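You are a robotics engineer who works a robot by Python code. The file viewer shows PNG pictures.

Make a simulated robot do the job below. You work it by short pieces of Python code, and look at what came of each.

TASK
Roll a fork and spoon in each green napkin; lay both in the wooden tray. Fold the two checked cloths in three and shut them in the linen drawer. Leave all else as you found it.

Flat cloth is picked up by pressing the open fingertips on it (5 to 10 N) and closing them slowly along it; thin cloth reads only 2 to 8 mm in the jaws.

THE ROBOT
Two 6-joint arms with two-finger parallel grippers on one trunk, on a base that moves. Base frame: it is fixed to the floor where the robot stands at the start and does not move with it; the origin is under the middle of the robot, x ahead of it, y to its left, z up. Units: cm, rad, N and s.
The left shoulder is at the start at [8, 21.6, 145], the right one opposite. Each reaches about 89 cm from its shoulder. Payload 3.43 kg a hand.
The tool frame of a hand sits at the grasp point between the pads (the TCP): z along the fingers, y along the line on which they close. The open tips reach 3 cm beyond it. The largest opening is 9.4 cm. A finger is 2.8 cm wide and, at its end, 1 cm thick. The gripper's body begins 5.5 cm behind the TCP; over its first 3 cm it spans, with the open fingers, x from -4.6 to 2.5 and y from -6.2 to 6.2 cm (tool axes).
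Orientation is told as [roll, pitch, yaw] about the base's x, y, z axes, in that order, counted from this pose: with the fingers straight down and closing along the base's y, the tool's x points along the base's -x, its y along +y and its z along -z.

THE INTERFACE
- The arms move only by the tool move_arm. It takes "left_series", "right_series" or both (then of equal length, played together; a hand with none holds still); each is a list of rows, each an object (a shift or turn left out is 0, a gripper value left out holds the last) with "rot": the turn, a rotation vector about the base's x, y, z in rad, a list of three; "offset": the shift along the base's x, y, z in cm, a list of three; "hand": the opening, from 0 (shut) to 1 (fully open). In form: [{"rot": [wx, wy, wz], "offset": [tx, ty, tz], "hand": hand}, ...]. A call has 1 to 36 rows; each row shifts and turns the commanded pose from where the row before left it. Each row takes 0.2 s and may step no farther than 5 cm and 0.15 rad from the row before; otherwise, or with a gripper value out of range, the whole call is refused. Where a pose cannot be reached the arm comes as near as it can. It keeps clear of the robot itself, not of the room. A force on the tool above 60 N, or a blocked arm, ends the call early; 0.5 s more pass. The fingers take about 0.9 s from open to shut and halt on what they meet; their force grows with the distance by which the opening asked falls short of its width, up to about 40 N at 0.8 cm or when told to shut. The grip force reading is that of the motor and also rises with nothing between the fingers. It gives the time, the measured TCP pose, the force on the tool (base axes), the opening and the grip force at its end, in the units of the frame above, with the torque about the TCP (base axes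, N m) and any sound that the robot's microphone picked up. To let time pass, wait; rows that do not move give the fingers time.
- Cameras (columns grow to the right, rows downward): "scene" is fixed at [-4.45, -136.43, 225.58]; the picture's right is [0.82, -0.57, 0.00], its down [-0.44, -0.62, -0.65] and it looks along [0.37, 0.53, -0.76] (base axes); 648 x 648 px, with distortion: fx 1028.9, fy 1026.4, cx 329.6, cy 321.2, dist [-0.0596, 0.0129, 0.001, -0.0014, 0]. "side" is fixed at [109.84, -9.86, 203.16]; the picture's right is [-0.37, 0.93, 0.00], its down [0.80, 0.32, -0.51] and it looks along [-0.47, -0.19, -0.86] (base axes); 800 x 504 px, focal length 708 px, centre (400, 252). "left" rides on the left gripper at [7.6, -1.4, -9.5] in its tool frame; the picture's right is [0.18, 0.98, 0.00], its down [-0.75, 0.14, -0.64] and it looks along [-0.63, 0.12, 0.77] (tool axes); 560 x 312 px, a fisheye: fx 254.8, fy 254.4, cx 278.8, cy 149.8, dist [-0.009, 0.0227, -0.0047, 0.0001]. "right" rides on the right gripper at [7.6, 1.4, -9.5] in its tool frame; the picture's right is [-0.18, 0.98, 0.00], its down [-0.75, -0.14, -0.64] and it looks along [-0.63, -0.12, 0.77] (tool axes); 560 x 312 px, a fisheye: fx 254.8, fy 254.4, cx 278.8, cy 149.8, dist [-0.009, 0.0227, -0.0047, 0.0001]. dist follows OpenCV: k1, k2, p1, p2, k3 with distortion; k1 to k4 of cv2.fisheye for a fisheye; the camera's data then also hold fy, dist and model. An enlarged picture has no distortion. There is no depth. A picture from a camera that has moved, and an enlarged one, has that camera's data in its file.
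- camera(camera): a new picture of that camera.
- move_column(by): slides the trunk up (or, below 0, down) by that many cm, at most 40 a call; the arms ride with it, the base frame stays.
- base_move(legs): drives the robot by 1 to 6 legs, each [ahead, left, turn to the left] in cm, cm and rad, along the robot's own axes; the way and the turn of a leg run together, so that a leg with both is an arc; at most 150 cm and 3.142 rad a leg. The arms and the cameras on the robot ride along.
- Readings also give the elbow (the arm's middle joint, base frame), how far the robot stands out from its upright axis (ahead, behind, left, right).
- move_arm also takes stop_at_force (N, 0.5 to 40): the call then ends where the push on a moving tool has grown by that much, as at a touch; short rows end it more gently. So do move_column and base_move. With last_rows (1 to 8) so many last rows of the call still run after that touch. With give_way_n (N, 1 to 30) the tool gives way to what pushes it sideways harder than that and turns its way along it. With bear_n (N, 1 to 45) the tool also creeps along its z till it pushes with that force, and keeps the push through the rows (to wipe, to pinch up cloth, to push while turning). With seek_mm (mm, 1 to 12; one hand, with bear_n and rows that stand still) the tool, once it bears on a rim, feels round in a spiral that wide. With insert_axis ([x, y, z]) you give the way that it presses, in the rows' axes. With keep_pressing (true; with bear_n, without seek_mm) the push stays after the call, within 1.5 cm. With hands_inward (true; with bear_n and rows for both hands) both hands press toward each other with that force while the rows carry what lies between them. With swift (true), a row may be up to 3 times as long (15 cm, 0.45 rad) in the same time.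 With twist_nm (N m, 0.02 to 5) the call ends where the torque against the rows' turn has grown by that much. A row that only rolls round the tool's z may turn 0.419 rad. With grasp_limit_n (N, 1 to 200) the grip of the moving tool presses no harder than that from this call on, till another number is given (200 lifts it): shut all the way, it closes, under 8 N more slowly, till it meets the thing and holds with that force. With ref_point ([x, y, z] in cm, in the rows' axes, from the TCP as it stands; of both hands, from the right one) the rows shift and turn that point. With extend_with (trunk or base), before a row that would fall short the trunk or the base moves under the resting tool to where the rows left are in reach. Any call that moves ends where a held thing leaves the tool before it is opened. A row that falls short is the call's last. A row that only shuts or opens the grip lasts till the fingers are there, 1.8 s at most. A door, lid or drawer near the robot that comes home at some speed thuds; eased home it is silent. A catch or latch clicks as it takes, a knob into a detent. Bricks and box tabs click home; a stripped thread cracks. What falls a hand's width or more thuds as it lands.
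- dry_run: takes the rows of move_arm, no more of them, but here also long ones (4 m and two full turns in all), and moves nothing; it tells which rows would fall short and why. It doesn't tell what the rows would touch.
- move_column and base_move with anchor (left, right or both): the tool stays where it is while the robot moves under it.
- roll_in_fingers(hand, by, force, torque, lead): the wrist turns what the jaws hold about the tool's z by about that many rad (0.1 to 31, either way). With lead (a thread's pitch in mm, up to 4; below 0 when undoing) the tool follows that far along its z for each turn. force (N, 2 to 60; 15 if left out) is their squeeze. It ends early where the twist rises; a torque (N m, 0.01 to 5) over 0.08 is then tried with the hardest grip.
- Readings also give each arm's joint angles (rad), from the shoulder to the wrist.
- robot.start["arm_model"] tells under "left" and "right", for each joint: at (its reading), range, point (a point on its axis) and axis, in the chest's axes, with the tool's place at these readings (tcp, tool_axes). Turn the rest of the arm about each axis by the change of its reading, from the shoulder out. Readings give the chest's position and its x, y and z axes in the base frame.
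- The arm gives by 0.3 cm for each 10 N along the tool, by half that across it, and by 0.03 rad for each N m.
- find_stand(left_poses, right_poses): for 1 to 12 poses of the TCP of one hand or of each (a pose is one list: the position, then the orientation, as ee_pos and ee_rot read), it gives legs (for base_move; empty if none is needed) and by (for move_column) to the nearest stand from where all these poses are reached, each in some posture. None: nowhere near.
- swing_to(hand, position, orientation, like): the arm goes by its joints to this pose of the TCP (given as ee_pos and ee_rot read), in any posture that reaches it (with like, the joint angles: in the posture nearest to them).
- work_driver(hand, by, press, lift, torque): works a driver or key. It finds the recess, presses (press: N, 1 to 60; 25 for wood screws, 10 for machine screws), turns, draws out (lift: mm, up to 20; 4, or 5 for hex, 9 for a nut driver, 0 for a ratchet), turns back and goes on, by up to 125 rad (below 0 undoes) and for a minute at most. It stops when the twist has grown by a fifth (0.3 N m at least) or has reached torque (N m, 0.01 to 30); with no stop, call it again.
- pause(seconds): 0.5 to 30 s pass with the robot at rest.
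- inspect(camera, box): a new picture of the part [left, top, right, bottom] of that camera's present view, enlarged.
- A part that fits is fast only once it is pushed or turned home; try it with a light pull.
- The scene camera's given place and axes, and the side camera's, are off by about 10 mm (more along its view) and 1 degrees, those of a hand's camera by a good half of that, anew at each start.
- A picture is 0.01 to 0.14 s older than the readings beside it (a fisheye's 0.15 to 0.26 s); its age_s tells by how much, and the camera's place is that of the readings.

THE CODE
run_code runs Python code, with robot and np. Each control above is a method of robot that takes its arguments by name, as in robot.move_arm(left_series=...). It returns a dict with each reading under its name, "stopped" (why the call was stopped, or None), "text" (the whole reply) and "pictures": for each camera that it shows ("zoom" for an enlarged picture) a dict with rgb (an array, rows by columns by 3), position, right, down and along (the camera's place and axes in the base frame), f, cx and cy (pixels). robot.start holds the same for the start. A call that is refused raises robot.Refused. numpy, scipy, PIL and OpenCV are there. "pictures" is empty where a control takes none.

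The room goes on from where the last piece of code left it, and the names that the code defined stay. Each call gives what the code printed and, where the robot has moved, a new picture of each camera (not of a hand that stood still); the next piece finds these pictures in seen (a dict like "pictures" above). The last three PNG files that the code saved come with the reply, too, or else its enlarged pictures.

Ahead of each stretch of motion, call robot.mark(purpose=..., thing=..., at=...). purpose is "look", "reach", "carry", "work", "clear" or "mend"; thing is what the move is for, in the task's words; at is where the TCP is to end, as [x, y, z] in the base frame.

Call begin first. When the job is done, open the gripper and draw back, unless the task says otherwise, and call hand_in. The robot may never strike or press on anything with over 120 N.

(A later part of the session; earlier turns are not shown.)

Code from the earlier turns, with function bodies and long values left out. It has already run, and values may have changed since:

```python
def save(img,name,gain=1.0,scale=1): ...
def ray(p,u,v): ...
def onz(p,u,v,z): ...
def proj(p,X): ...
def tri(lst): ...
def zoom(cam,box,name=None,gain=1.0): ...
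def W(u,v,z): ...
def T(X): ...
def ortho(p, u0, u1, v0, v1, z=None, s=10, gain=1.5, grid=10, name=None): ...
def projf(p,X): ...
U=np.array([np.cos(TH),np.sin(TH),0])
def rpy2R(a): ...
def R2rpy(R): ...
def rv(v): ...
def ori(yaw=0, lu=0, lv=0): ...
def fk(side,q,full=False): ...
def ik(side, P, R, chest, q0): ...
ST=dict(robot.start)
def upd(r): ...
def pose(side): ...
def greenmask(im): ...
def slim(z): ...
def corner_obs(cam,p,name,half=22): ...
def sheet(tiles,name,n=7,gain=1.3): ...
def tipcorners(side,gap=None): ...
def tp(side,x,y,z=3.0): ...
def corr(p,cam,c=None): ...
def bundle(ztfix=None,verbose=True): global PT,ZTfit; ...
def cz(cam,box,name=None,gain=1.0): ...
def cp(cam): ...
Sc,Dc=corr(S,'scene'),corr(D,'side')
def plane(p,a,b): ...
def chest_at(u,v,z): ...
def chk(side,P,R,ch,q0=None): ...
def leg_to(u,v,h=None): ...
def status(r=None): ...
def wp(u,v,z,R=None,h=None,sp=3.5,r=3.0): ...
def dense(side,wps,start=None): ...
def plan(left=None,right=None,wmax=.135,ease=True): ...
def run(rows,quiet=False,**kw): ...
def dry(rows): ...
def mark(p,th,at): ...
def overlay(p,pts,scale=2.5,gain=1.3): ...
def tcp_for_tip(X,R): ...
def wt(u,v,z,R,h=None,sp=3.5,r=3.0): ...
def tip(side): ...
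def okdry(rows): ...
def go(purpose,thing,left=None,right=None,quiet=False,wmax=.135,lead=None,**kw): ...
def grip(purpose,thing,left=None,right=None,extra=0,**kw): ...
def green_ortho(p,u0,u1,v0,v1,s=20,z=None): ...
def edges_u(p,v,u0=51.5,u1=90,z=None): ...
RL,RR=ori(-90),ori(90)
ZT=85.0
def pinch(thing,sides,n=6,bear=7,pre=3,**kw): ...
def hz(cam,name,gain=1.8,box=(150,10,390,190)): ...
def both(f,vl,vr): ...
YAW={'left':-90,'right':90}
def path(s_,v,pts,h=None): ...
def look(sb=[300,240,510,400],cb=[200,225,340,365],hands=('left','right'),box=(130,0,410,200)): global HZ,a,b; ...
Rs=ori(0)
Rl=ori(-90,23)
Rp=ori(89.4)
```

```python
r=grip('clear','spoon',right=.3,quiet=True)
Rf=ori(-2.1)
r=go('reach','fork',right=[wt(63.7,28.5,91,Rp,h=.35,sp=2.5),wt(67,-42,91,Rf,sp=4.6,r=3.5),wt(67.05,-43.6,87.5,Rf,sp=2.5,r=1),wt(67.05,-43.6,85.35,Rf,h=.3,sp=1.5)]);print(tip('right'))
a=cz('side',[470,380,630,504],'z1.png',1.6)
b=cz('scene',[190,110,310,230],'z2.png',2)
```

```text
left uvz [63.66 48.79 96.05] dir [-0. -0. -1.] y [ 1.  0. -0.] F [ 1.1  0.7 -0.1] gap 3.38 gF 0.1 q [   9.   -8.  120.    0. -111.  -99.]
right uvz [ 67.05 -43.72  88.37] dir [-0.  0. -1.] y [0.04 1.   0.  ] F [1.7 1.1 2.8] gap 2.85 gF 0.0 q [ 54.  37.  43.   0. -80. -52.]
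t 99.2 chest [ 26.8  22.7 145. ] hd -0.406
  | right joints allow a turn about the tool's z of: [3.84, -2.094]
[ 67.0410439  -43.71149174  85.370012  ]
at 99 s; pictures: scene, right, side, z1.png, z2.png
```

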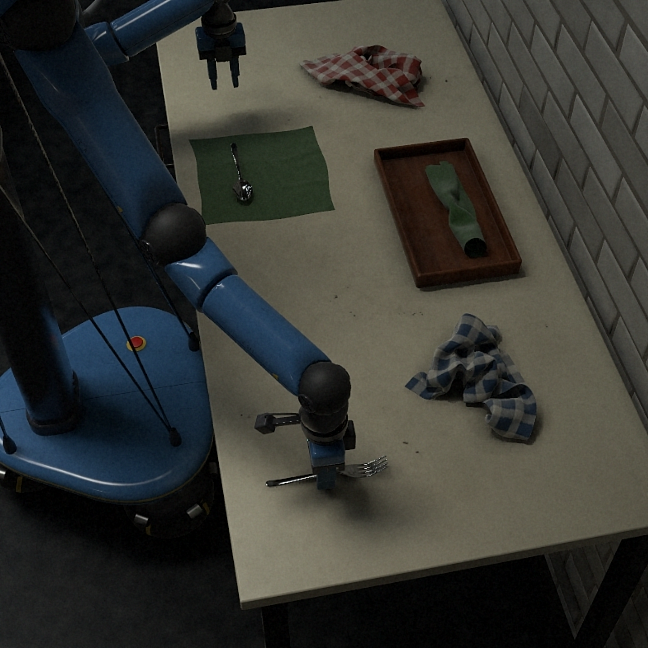

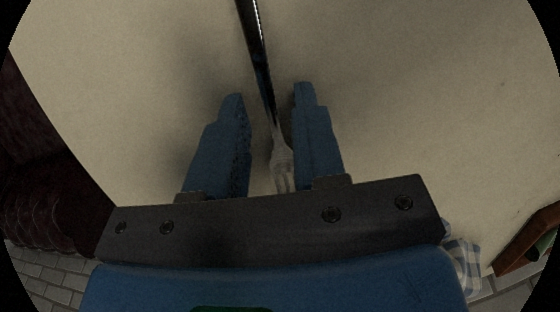

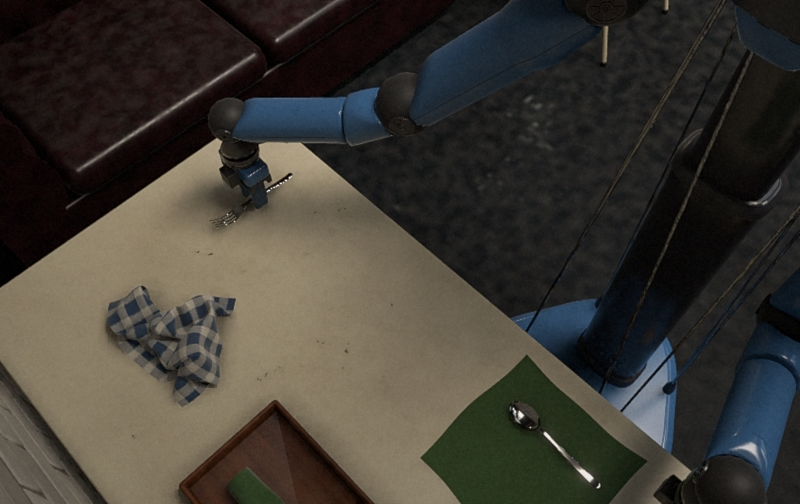

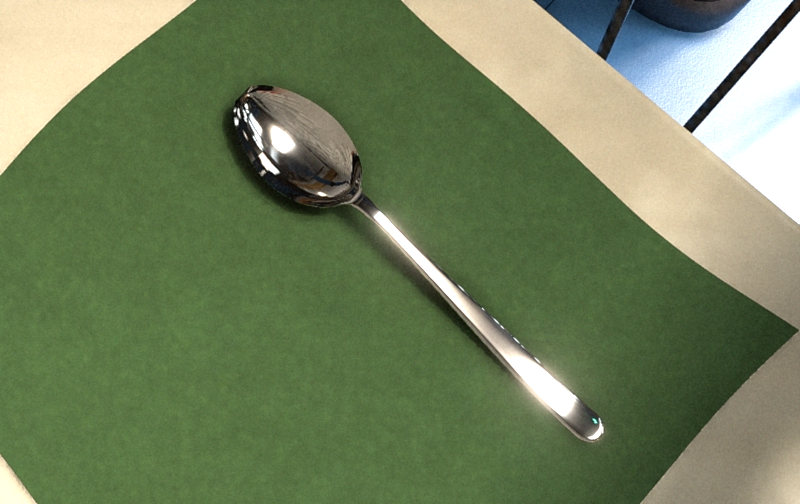

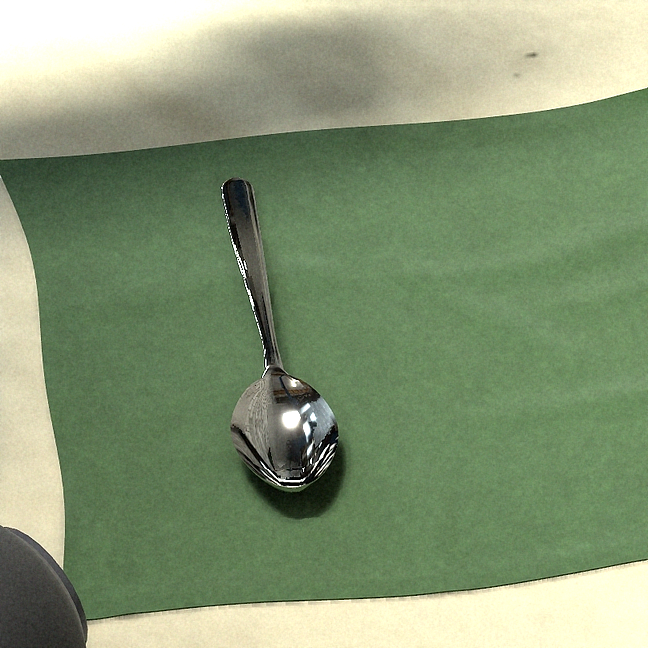

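```python
E={}
for n,(pa,pb) in {'end':((597,437),(235,179)),'neck':((364,203),(274,366)),'tip':((248,90),(291,490))}.items():
    X,e=tri([(a,*pa),(b,*pb)]);E[n]=T(X); print(n,T(X).round(2),e)
r=grip('reach','fork',right=0,quiet=True); print(ST['right_finger_gap'])
assert 0.3<ST['right_finger_gap']<1.4
Rp=rv(-U*np.radians(3.5))@ori(-90.5)
vf=E['tip'][1]+9.05; uf=63.6
r=go('carry','fork',right=[wt(67,-43,91.5,Rf,sp=2.5),wt(63.7,vf-2.5,91.5,Rp,sp=4.6,r=3),wt(uf,vf,88.3,Rp,sp=2,r=1),wt(uf,vf,86.65,Rp,sp=.8)]);print(tip('right'))
a=cz('side',[470,380,630,504],'z1.png',1.6)
b=cz('scene',[190,110,310,230],'z2.png',2)
```

```text
end [63.72 39.05 85.13] [0.04, 0.04]
neck [63.53 26.69 86.48] [0.05, 0.05]
tip [63.2  20.24 86.24] [0.09, 0.09]
0.69
left uvz [63.65 48.8  96.05] dir [-0. -0. -1.] y [ 1.  0. -0.] F [1.1 0.7 0.1] gap 3.38 gF 0.0 q [   9.   -8.  120.    0. -111.  -99.]
right uvz [63.54 29.41 89.62] dir [-0.   -0.06 -1.  ] y [ 1. -0. -0.] F [ 1.7  0.2 -0.2] gap 0.69 gF 20.1 q [ -46.    9.   89.   -2. -100.  136.]
t 106.2 chest [ 26.8  22.7 145. ] hd -0.406
  | right joints allow a turn about the tool's z of: [0.524, -5.236]
[63.52804433 29.23225201 86.62523346]
at 106 s; pictures: scene, right, side, z1.png, z2.png
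```

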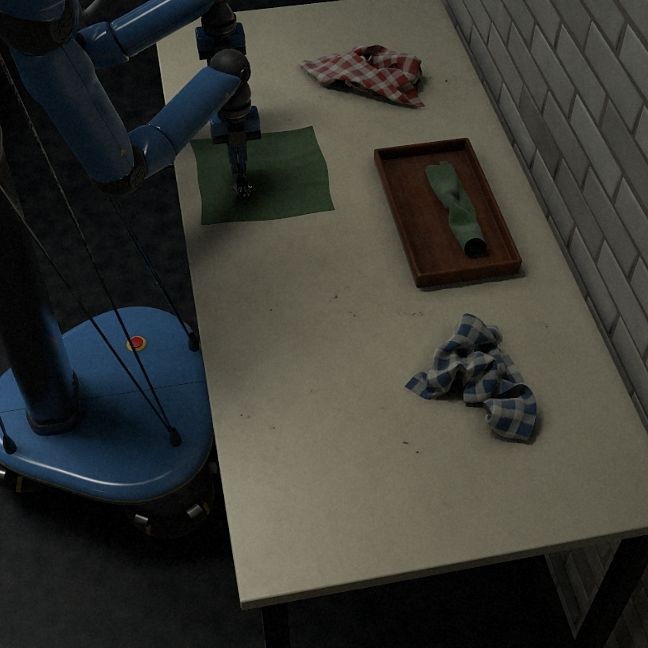

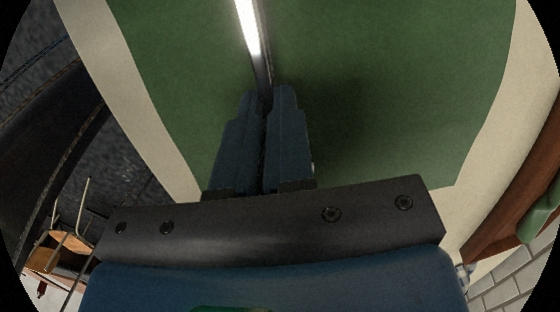

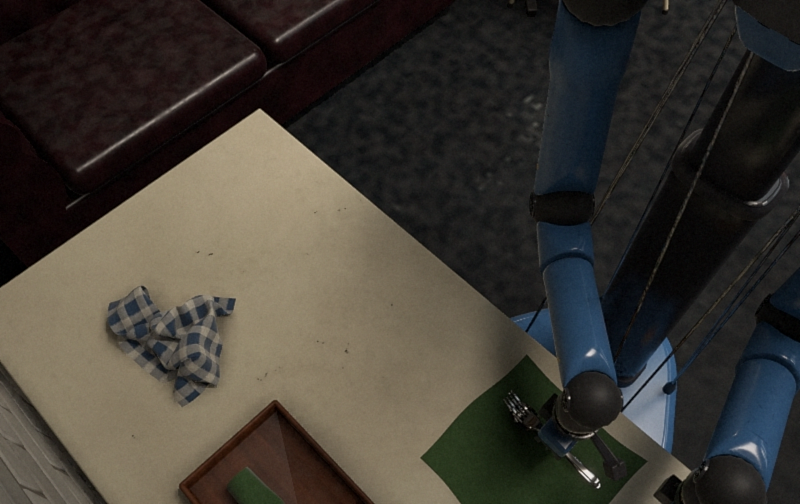

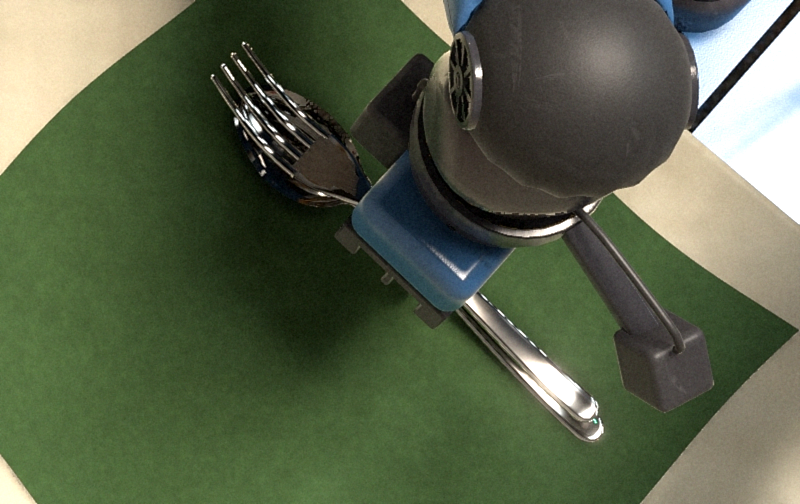

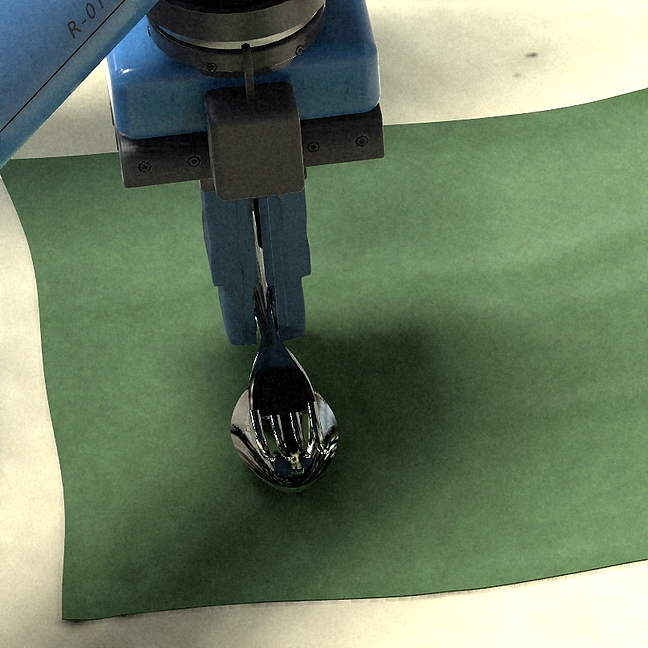

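```python
r=grip('clear','fork',right=.34,quiet=True)
YAW['right']=-90
VL,VR=37.3,20.7
r=go('reach','green napkin',left=[wt(61,45,92,RL,.34),wt(57.8,38.5,90,RL,sp=3),wt(57.65,VL,86.5,RL,sp=2,r=.5),wt(57.65,VL,85.4,RL,sp=1)],right=[wt(63.3,28.6,90.5,RL,sp=2.5,r=2),wt(57.4,21,90,RL,sp=3,r=2),wt(57.25,VR,86.5,RL,sp=2,r=.5),wt(57.25,VR,85.4,RL,sp=1)])
SB,CB=[420,345,660,504],[175,105,345,245]
look(SB,CB)
```

```text
left uvz [57.71 37.18 88.48] dir [-0. -0. -1.] y [ 1.  0. -0.] F [ 1.6  0.9 -0.9] gap 3.38 gF 0.1 q [-17. -18. 114.   0. -96. -73.]
right uvz [57.22 20.74 88.38] dir [-0. -0. -1.] y [ 1. -0. -0.] F [2.6 0.7 1. ] gap 3.2 gF 0.0 q [-41.  -9. 106.  -0. -97. 131.]
t 110.2 chest [ 26.8  22.7 145. ] hd -0.406
  | left joints allow a turn about the tool's z of: [1.745, -4.189]
  | right joints allow a turn about the tool's z of: [0.698, -5.236]
at 110 s; pictures: scene, right, left, side, z3.png, z1.png, z2.png
```

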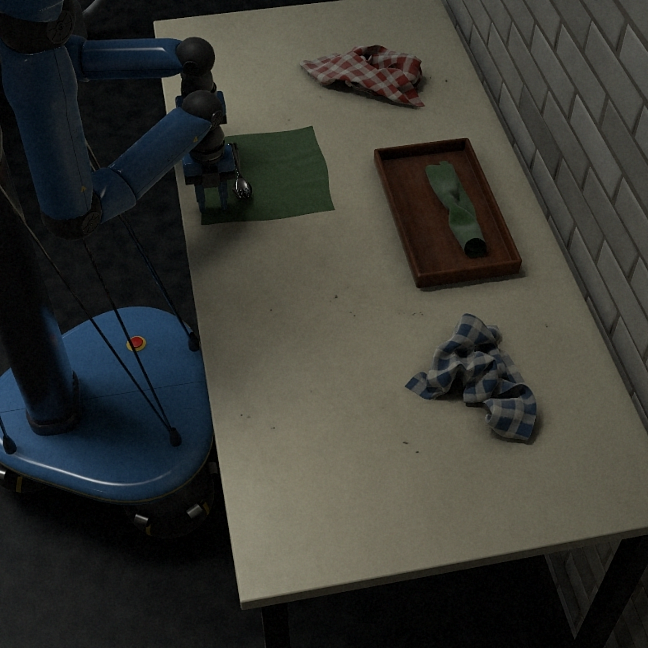

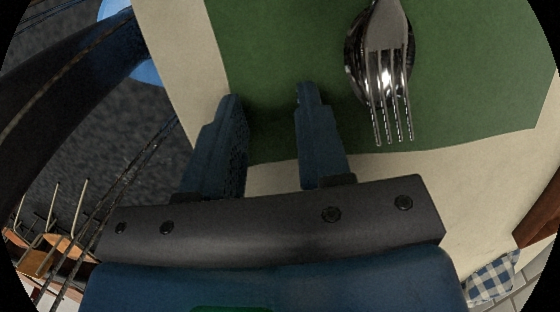

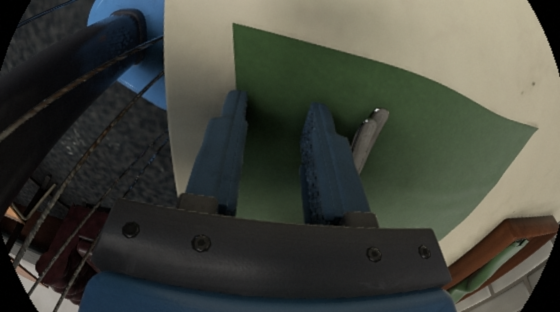

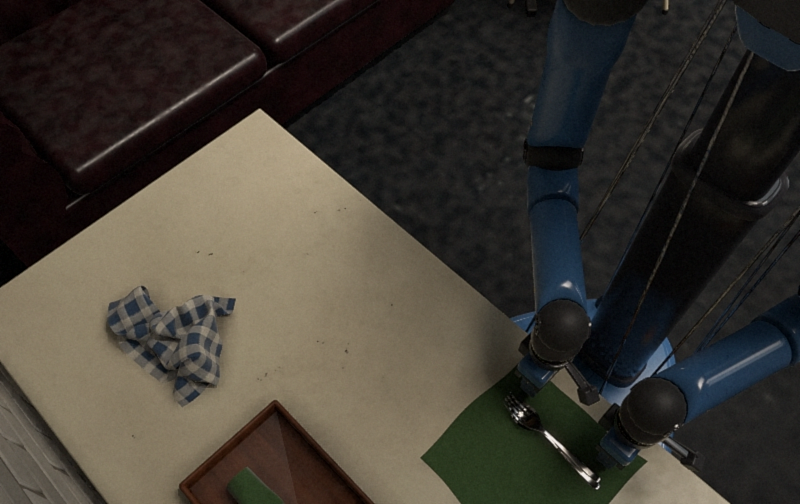

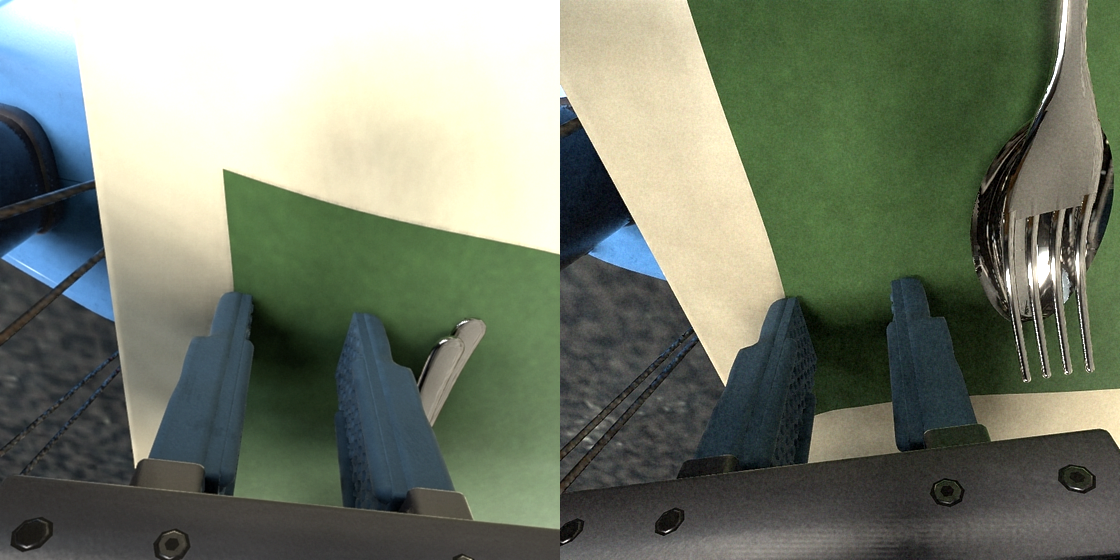

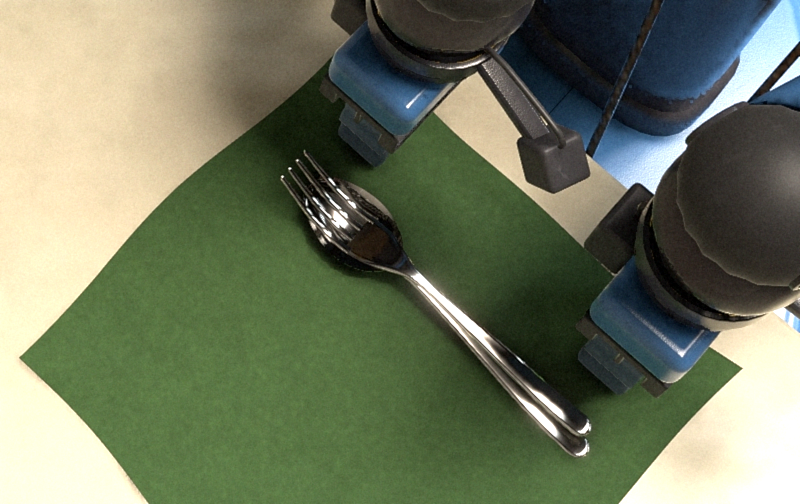

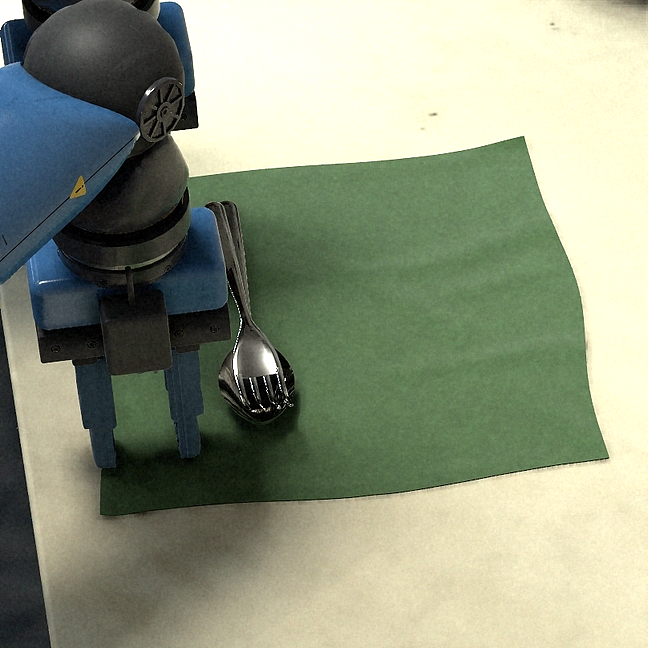

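```python
r=pinch('green napkin',['left','right'],n=4,grasp_limit_n=200)
assert 0.1<ST['left_finger_gap']<1 and 0.1<ST['right_finger_gap']<1
look(SB,CB)
```

```text
left uvz [57.7  37.17 88.18] dir [ 0. -0. -1.] y [1. 0. 0.] F [ 1.3 -2.3  6.8] gap 0.21 gF 21.3 q [-17. -19. 114.   0. -95. -73.]
right uvz [57.22 20.74 88.14] dir [ 0.01  0.   -1.  ] y [ 1. -0.  0.] F [1.5 1.1 5.5] gap 0.16 gF 33.3 q [-41.  -9. 106.  -0. -96. 131.]
t 113.8 chest [ 26.7  22.7 145. ] hd -0.406
  | left_mean force: [0.78, 0.11, 6.52]
  | right_mean force: [1.2, -0.63, 6.08]
  | left joints allow a turn about the tool's z of: [1.745, -4.189]
  | right joints allow a turn about the tool's z of: [0.698, -5.236]
at 114 s; pictures: scene, right, left, side, z3.png, z1.png, z2.png
```

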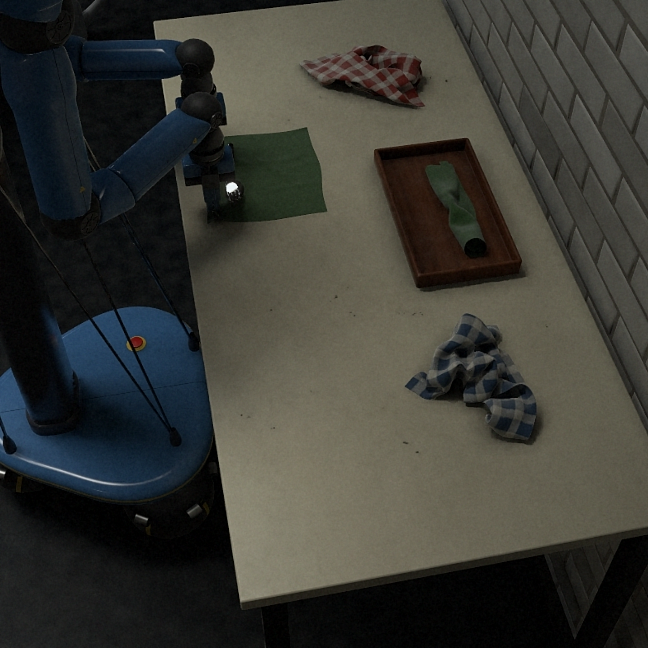

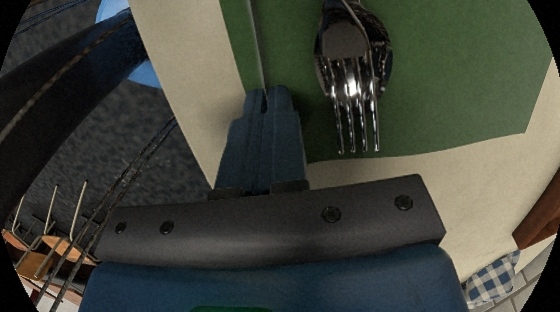

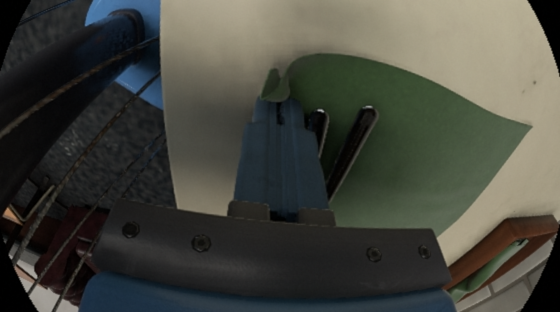

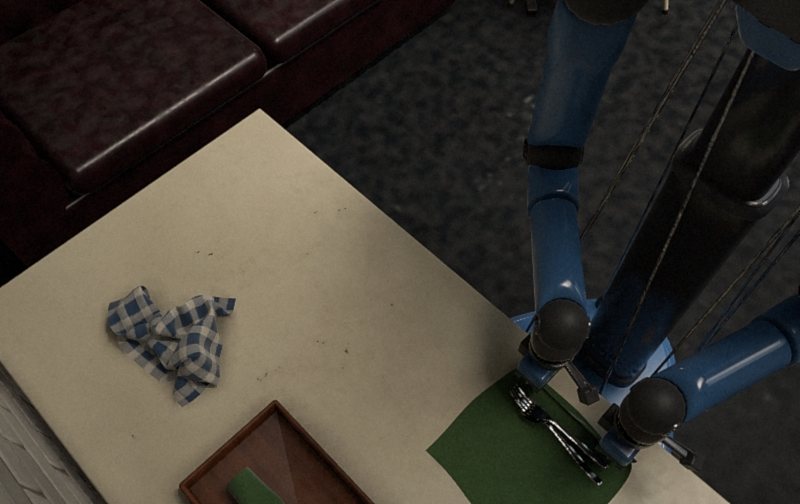

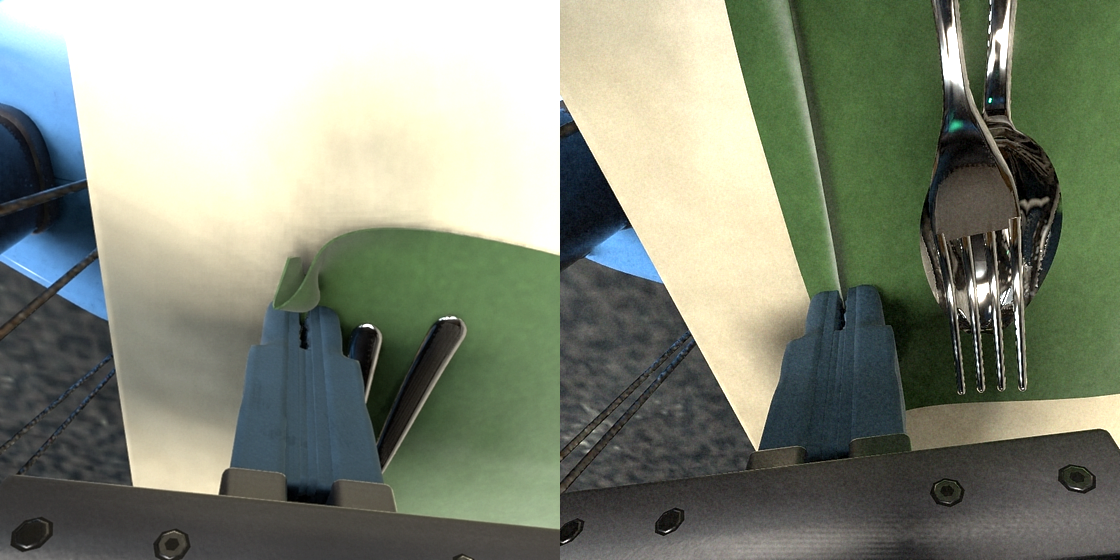

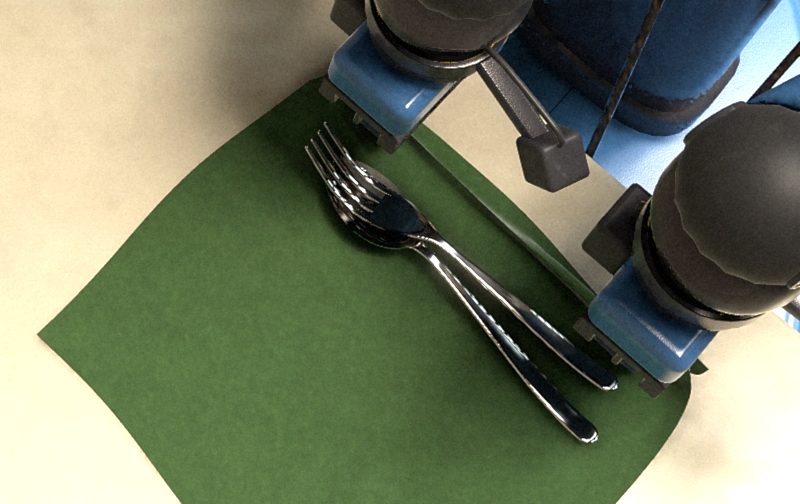

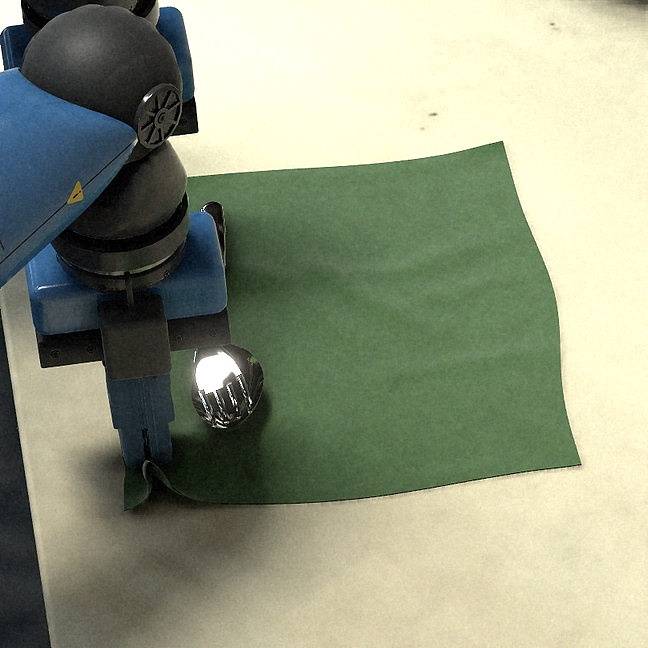

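```python
pl=[(58.0,88,-2,1.3),(60,89.6,-7,1.3),(62.3,89.2,-12,1.2),(63.8,87.6,-13,1)]
pr=[(57.6,88.2,-2,1.3),(59.3,90.2,-7,1.3),(61.8,90.1,-12,1.2),(63.5,89.4,-13,1)]
r=go('work','green napkin',left=path('left',VL,pl),right=path('right',VR,pr),quiet=True);print(tip('left'),tip('right'))
look(SB,CB)
```

```text
[63.79303598 37.25375608 87.41698555] [63.5414725  20.69496724 89.21696216]
at 116 s; pictures: scene, right, left, side, z3.png, z1.png, z2.png
```

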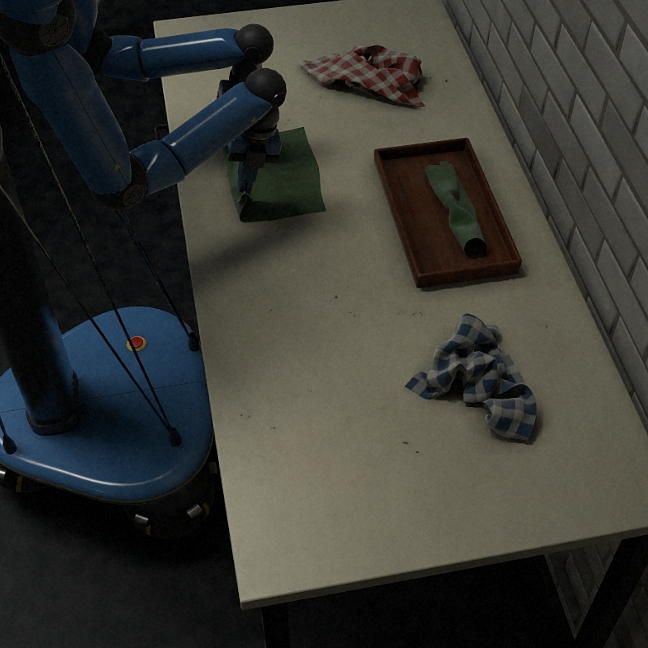

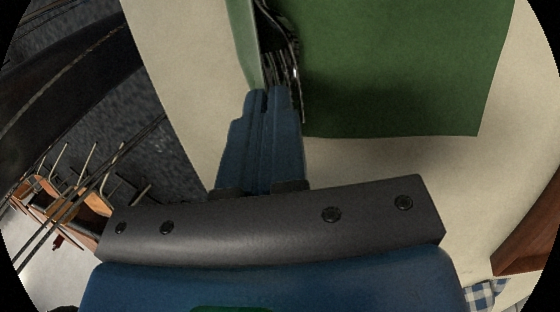

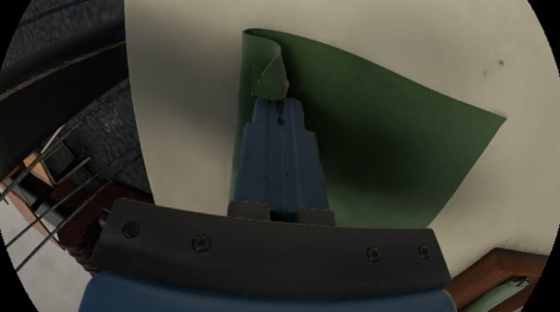

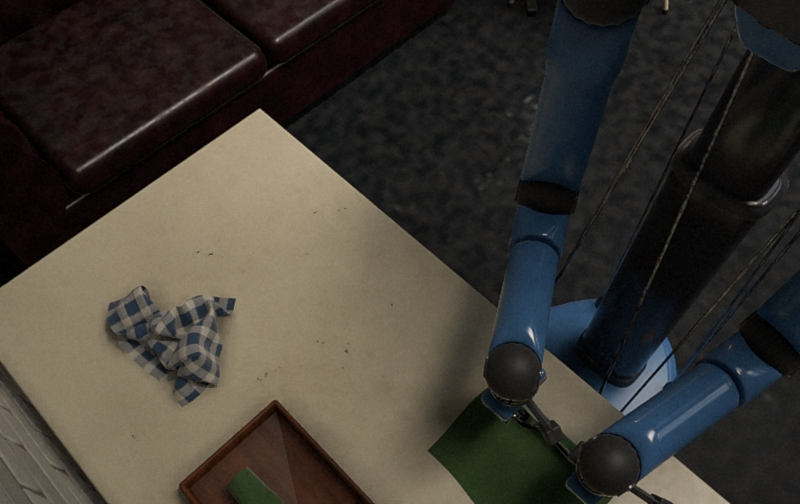

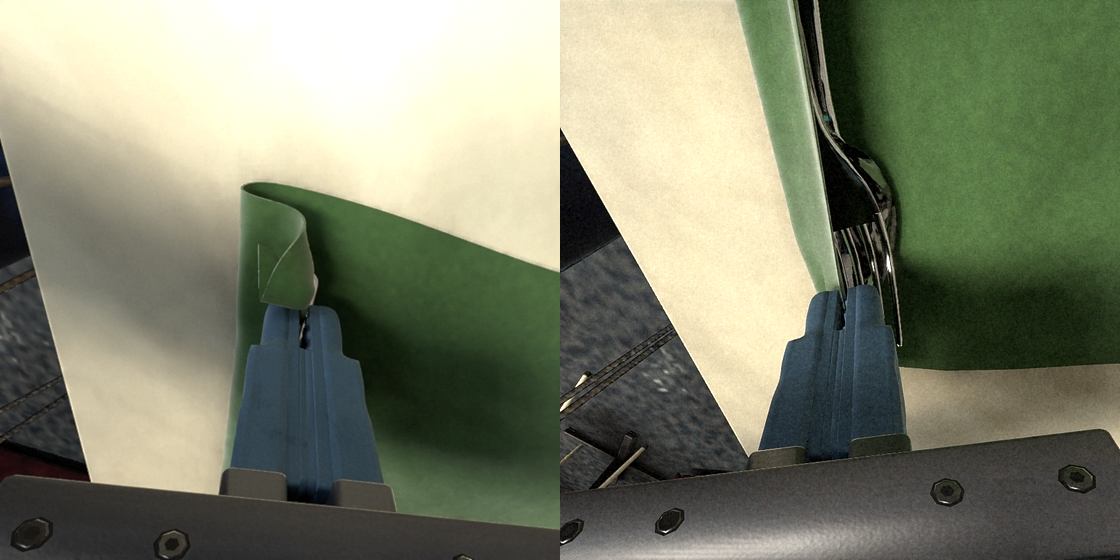

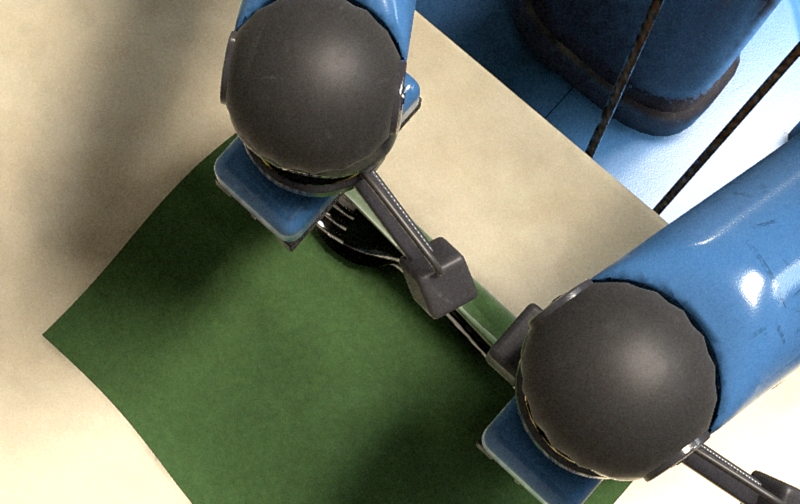

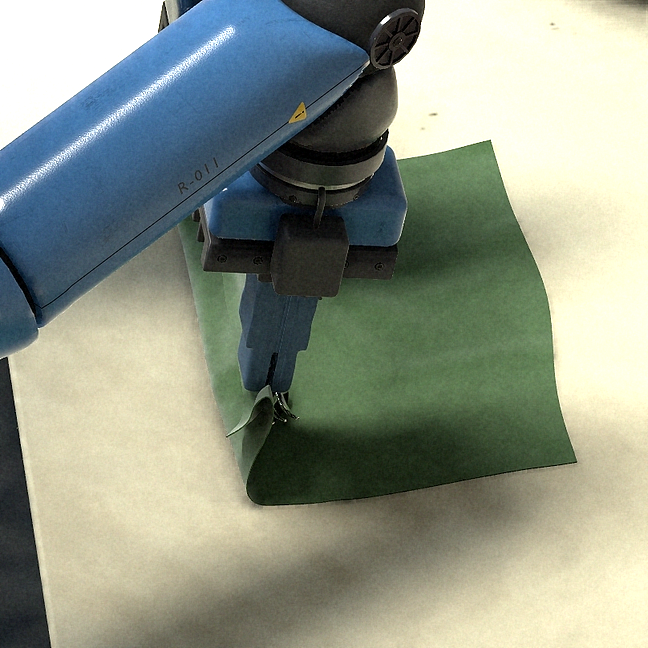

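```python
r=go('work','green napkin',left=path('left',VL,[(65.0,87.0,-13,1)]),right=path('right',VR,[(65.1,89.0,-13,1)]),quiet=True)
r=grip('work','green napkin',left=.17,right=.17,quiet=True)
r=go('work','green napkin',left=path('left',VL,[(66.6,86.4,-6,.9),(68,86.0,0,.9),(70.3,85.8,3,.9)]),right=path('right',VR,[(67,88.7,-6,.9),(68.9,87.2,0,.9),(70.3,85.9,3,.9)]));print(tip('left'),tip('right'))
look(SB,CB)
```

```text
left uvz [70.09 37.5  88.68] dir [ 0.05  0.01 -1.  ] y [1.   0.   0.05] F [0.6 1.4 0.3] gap 1.61 gF 0.0 q [-12.  -1.  99.  -1. -95. -79.]
right uvz [70.17 20.48 88.83] dir [ 0.05  0.   -1.  ] y [1.   0.   0.05] F [0.7 1.  2.5] gap 1.56 gF 0.0 q [-29.   6.  91.  -1. -94. 119.]
t 122.3 chest [ 26.8  22.7 145. ] hd -0.406
  | left joints allow a turn about the tool's z of: [1.571, -4.363]
  | right joints allow a turn about the tool's z of: [0.873, -5.061]
[70.2421421  37.52519536 85.68412849] [70.32771278 20.49039514 85.83390665]
at 122 s; pictures: scene, right, left, side, z3.png, z1.png, z2.png
```

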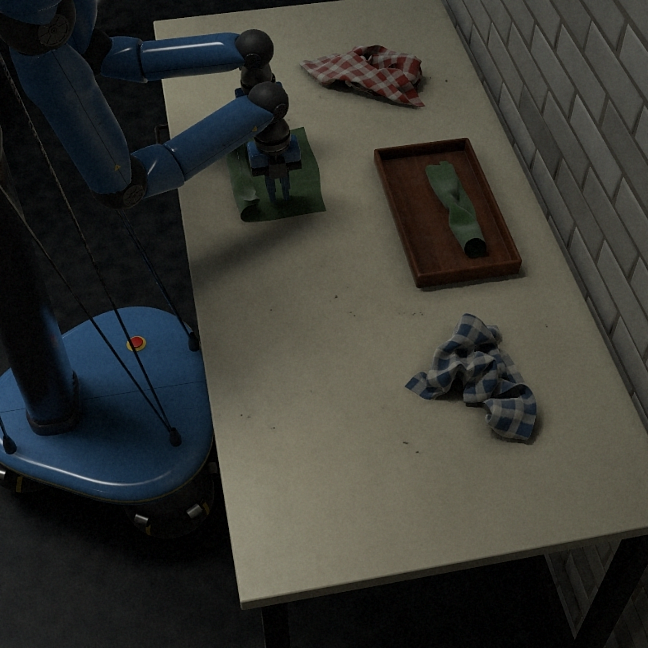

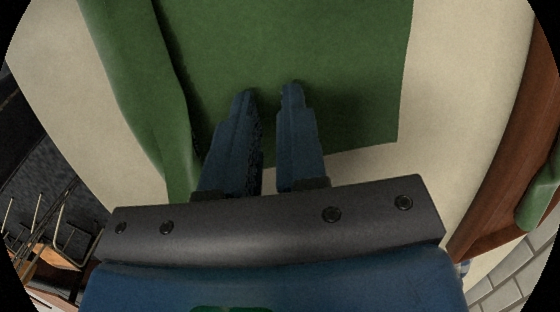

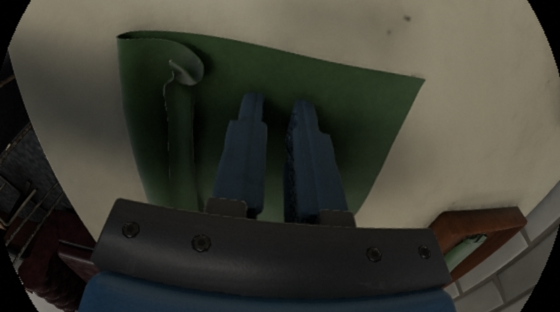

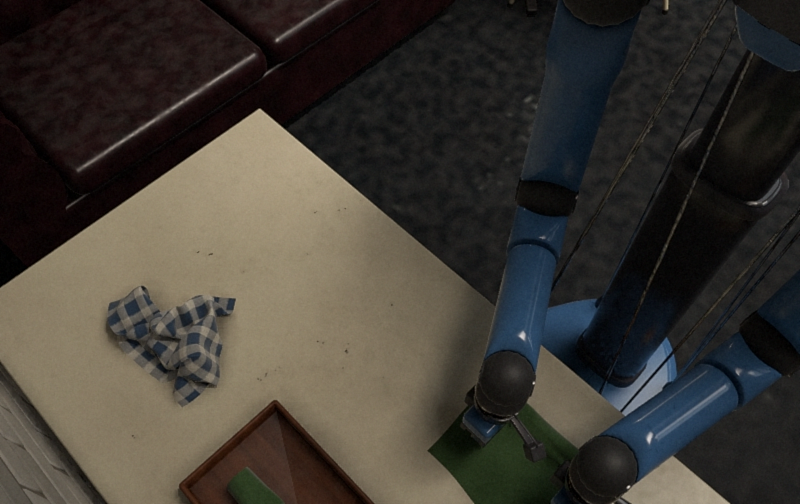

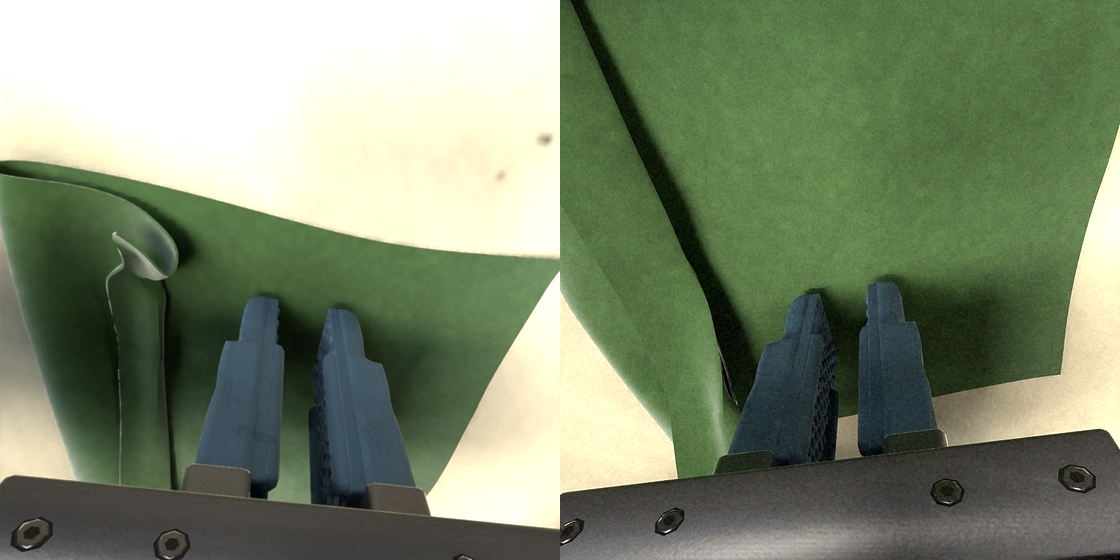

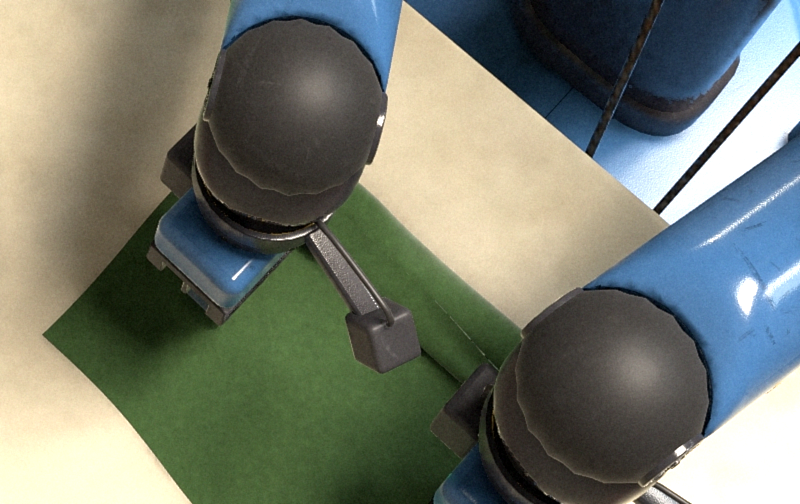

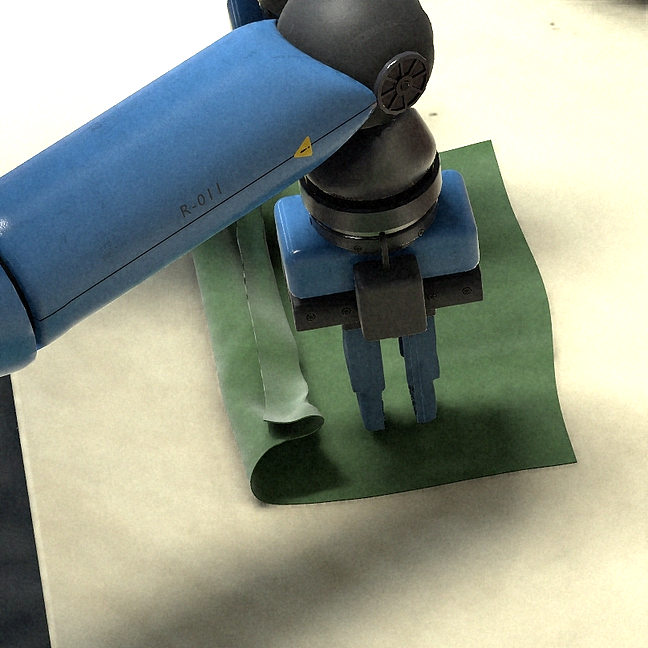

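```python
eR=edges_u(b,VR,u0=74,z=ZT+.1)[1];eL=edges_u(b,VL,u0=74,z=ZT+.1)[1];print(eR,eL,edges_u(a,VR,u0=74,z=ZT+.1))
assert 77<eR<81 and 77<eL<81
r=go('reach','green napkin',left=path('left',VL,[(73,86.6,0,1.8,.3),(eL-2.2,86.3,0,1.5,.34),(eL-2.2,85.4,0,1,.34)]),right=path('right',VR,[(73,86.6,0,1.8,.3),(eR-2.1,86.3,0,1.5,.34),(eR-2.1,85.4,0,1,.34)]),quiet=True)
r=pinch('green napkin',['left','right'],n=4,grasp_limit_n=10);print(tip('left'),tip('right'))
look(SB,CB)
```

```text
78.8 79.05 (np.float64(74.0), np.float64(78.85))
left uvz [76.87 37.2  88.13] dir [ 0.  0. -1.] y [1. 0. 0.] F [-0.4  0.8  8.1] gap 0.64 gF 11.6 q [-10.  12.  82.  -0. -94. -81.]
right uvz [76.75 20.74 88.13] dir [ 0.  0. -1.] y [ 1.   -0.01  0.  ] F [2.1 1.4 6.9] gap 0.64 gF 20.3 q [-25.  18.  74.   0. -91. 115.]
t 128.4 chest [ 26.6  22.7 145. ] hd -0.406
  | left_mean force: [0.29, 0.09, 6.29]
  | right_mean force: [2.02, 0.38, 6.09]
  | left joints allow a turn about the tool's z of: [1.571, -4.363]
  | right joints allow a turn about the tool's z of: [0.873, -4.887]
[76.88046859 37.2108789  85.13003   ] [76.74737646 20.74335623 85.130006  ]
at 128 s; pictures: scene, right, left, side, z3.png, z1.png, z2.png
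```

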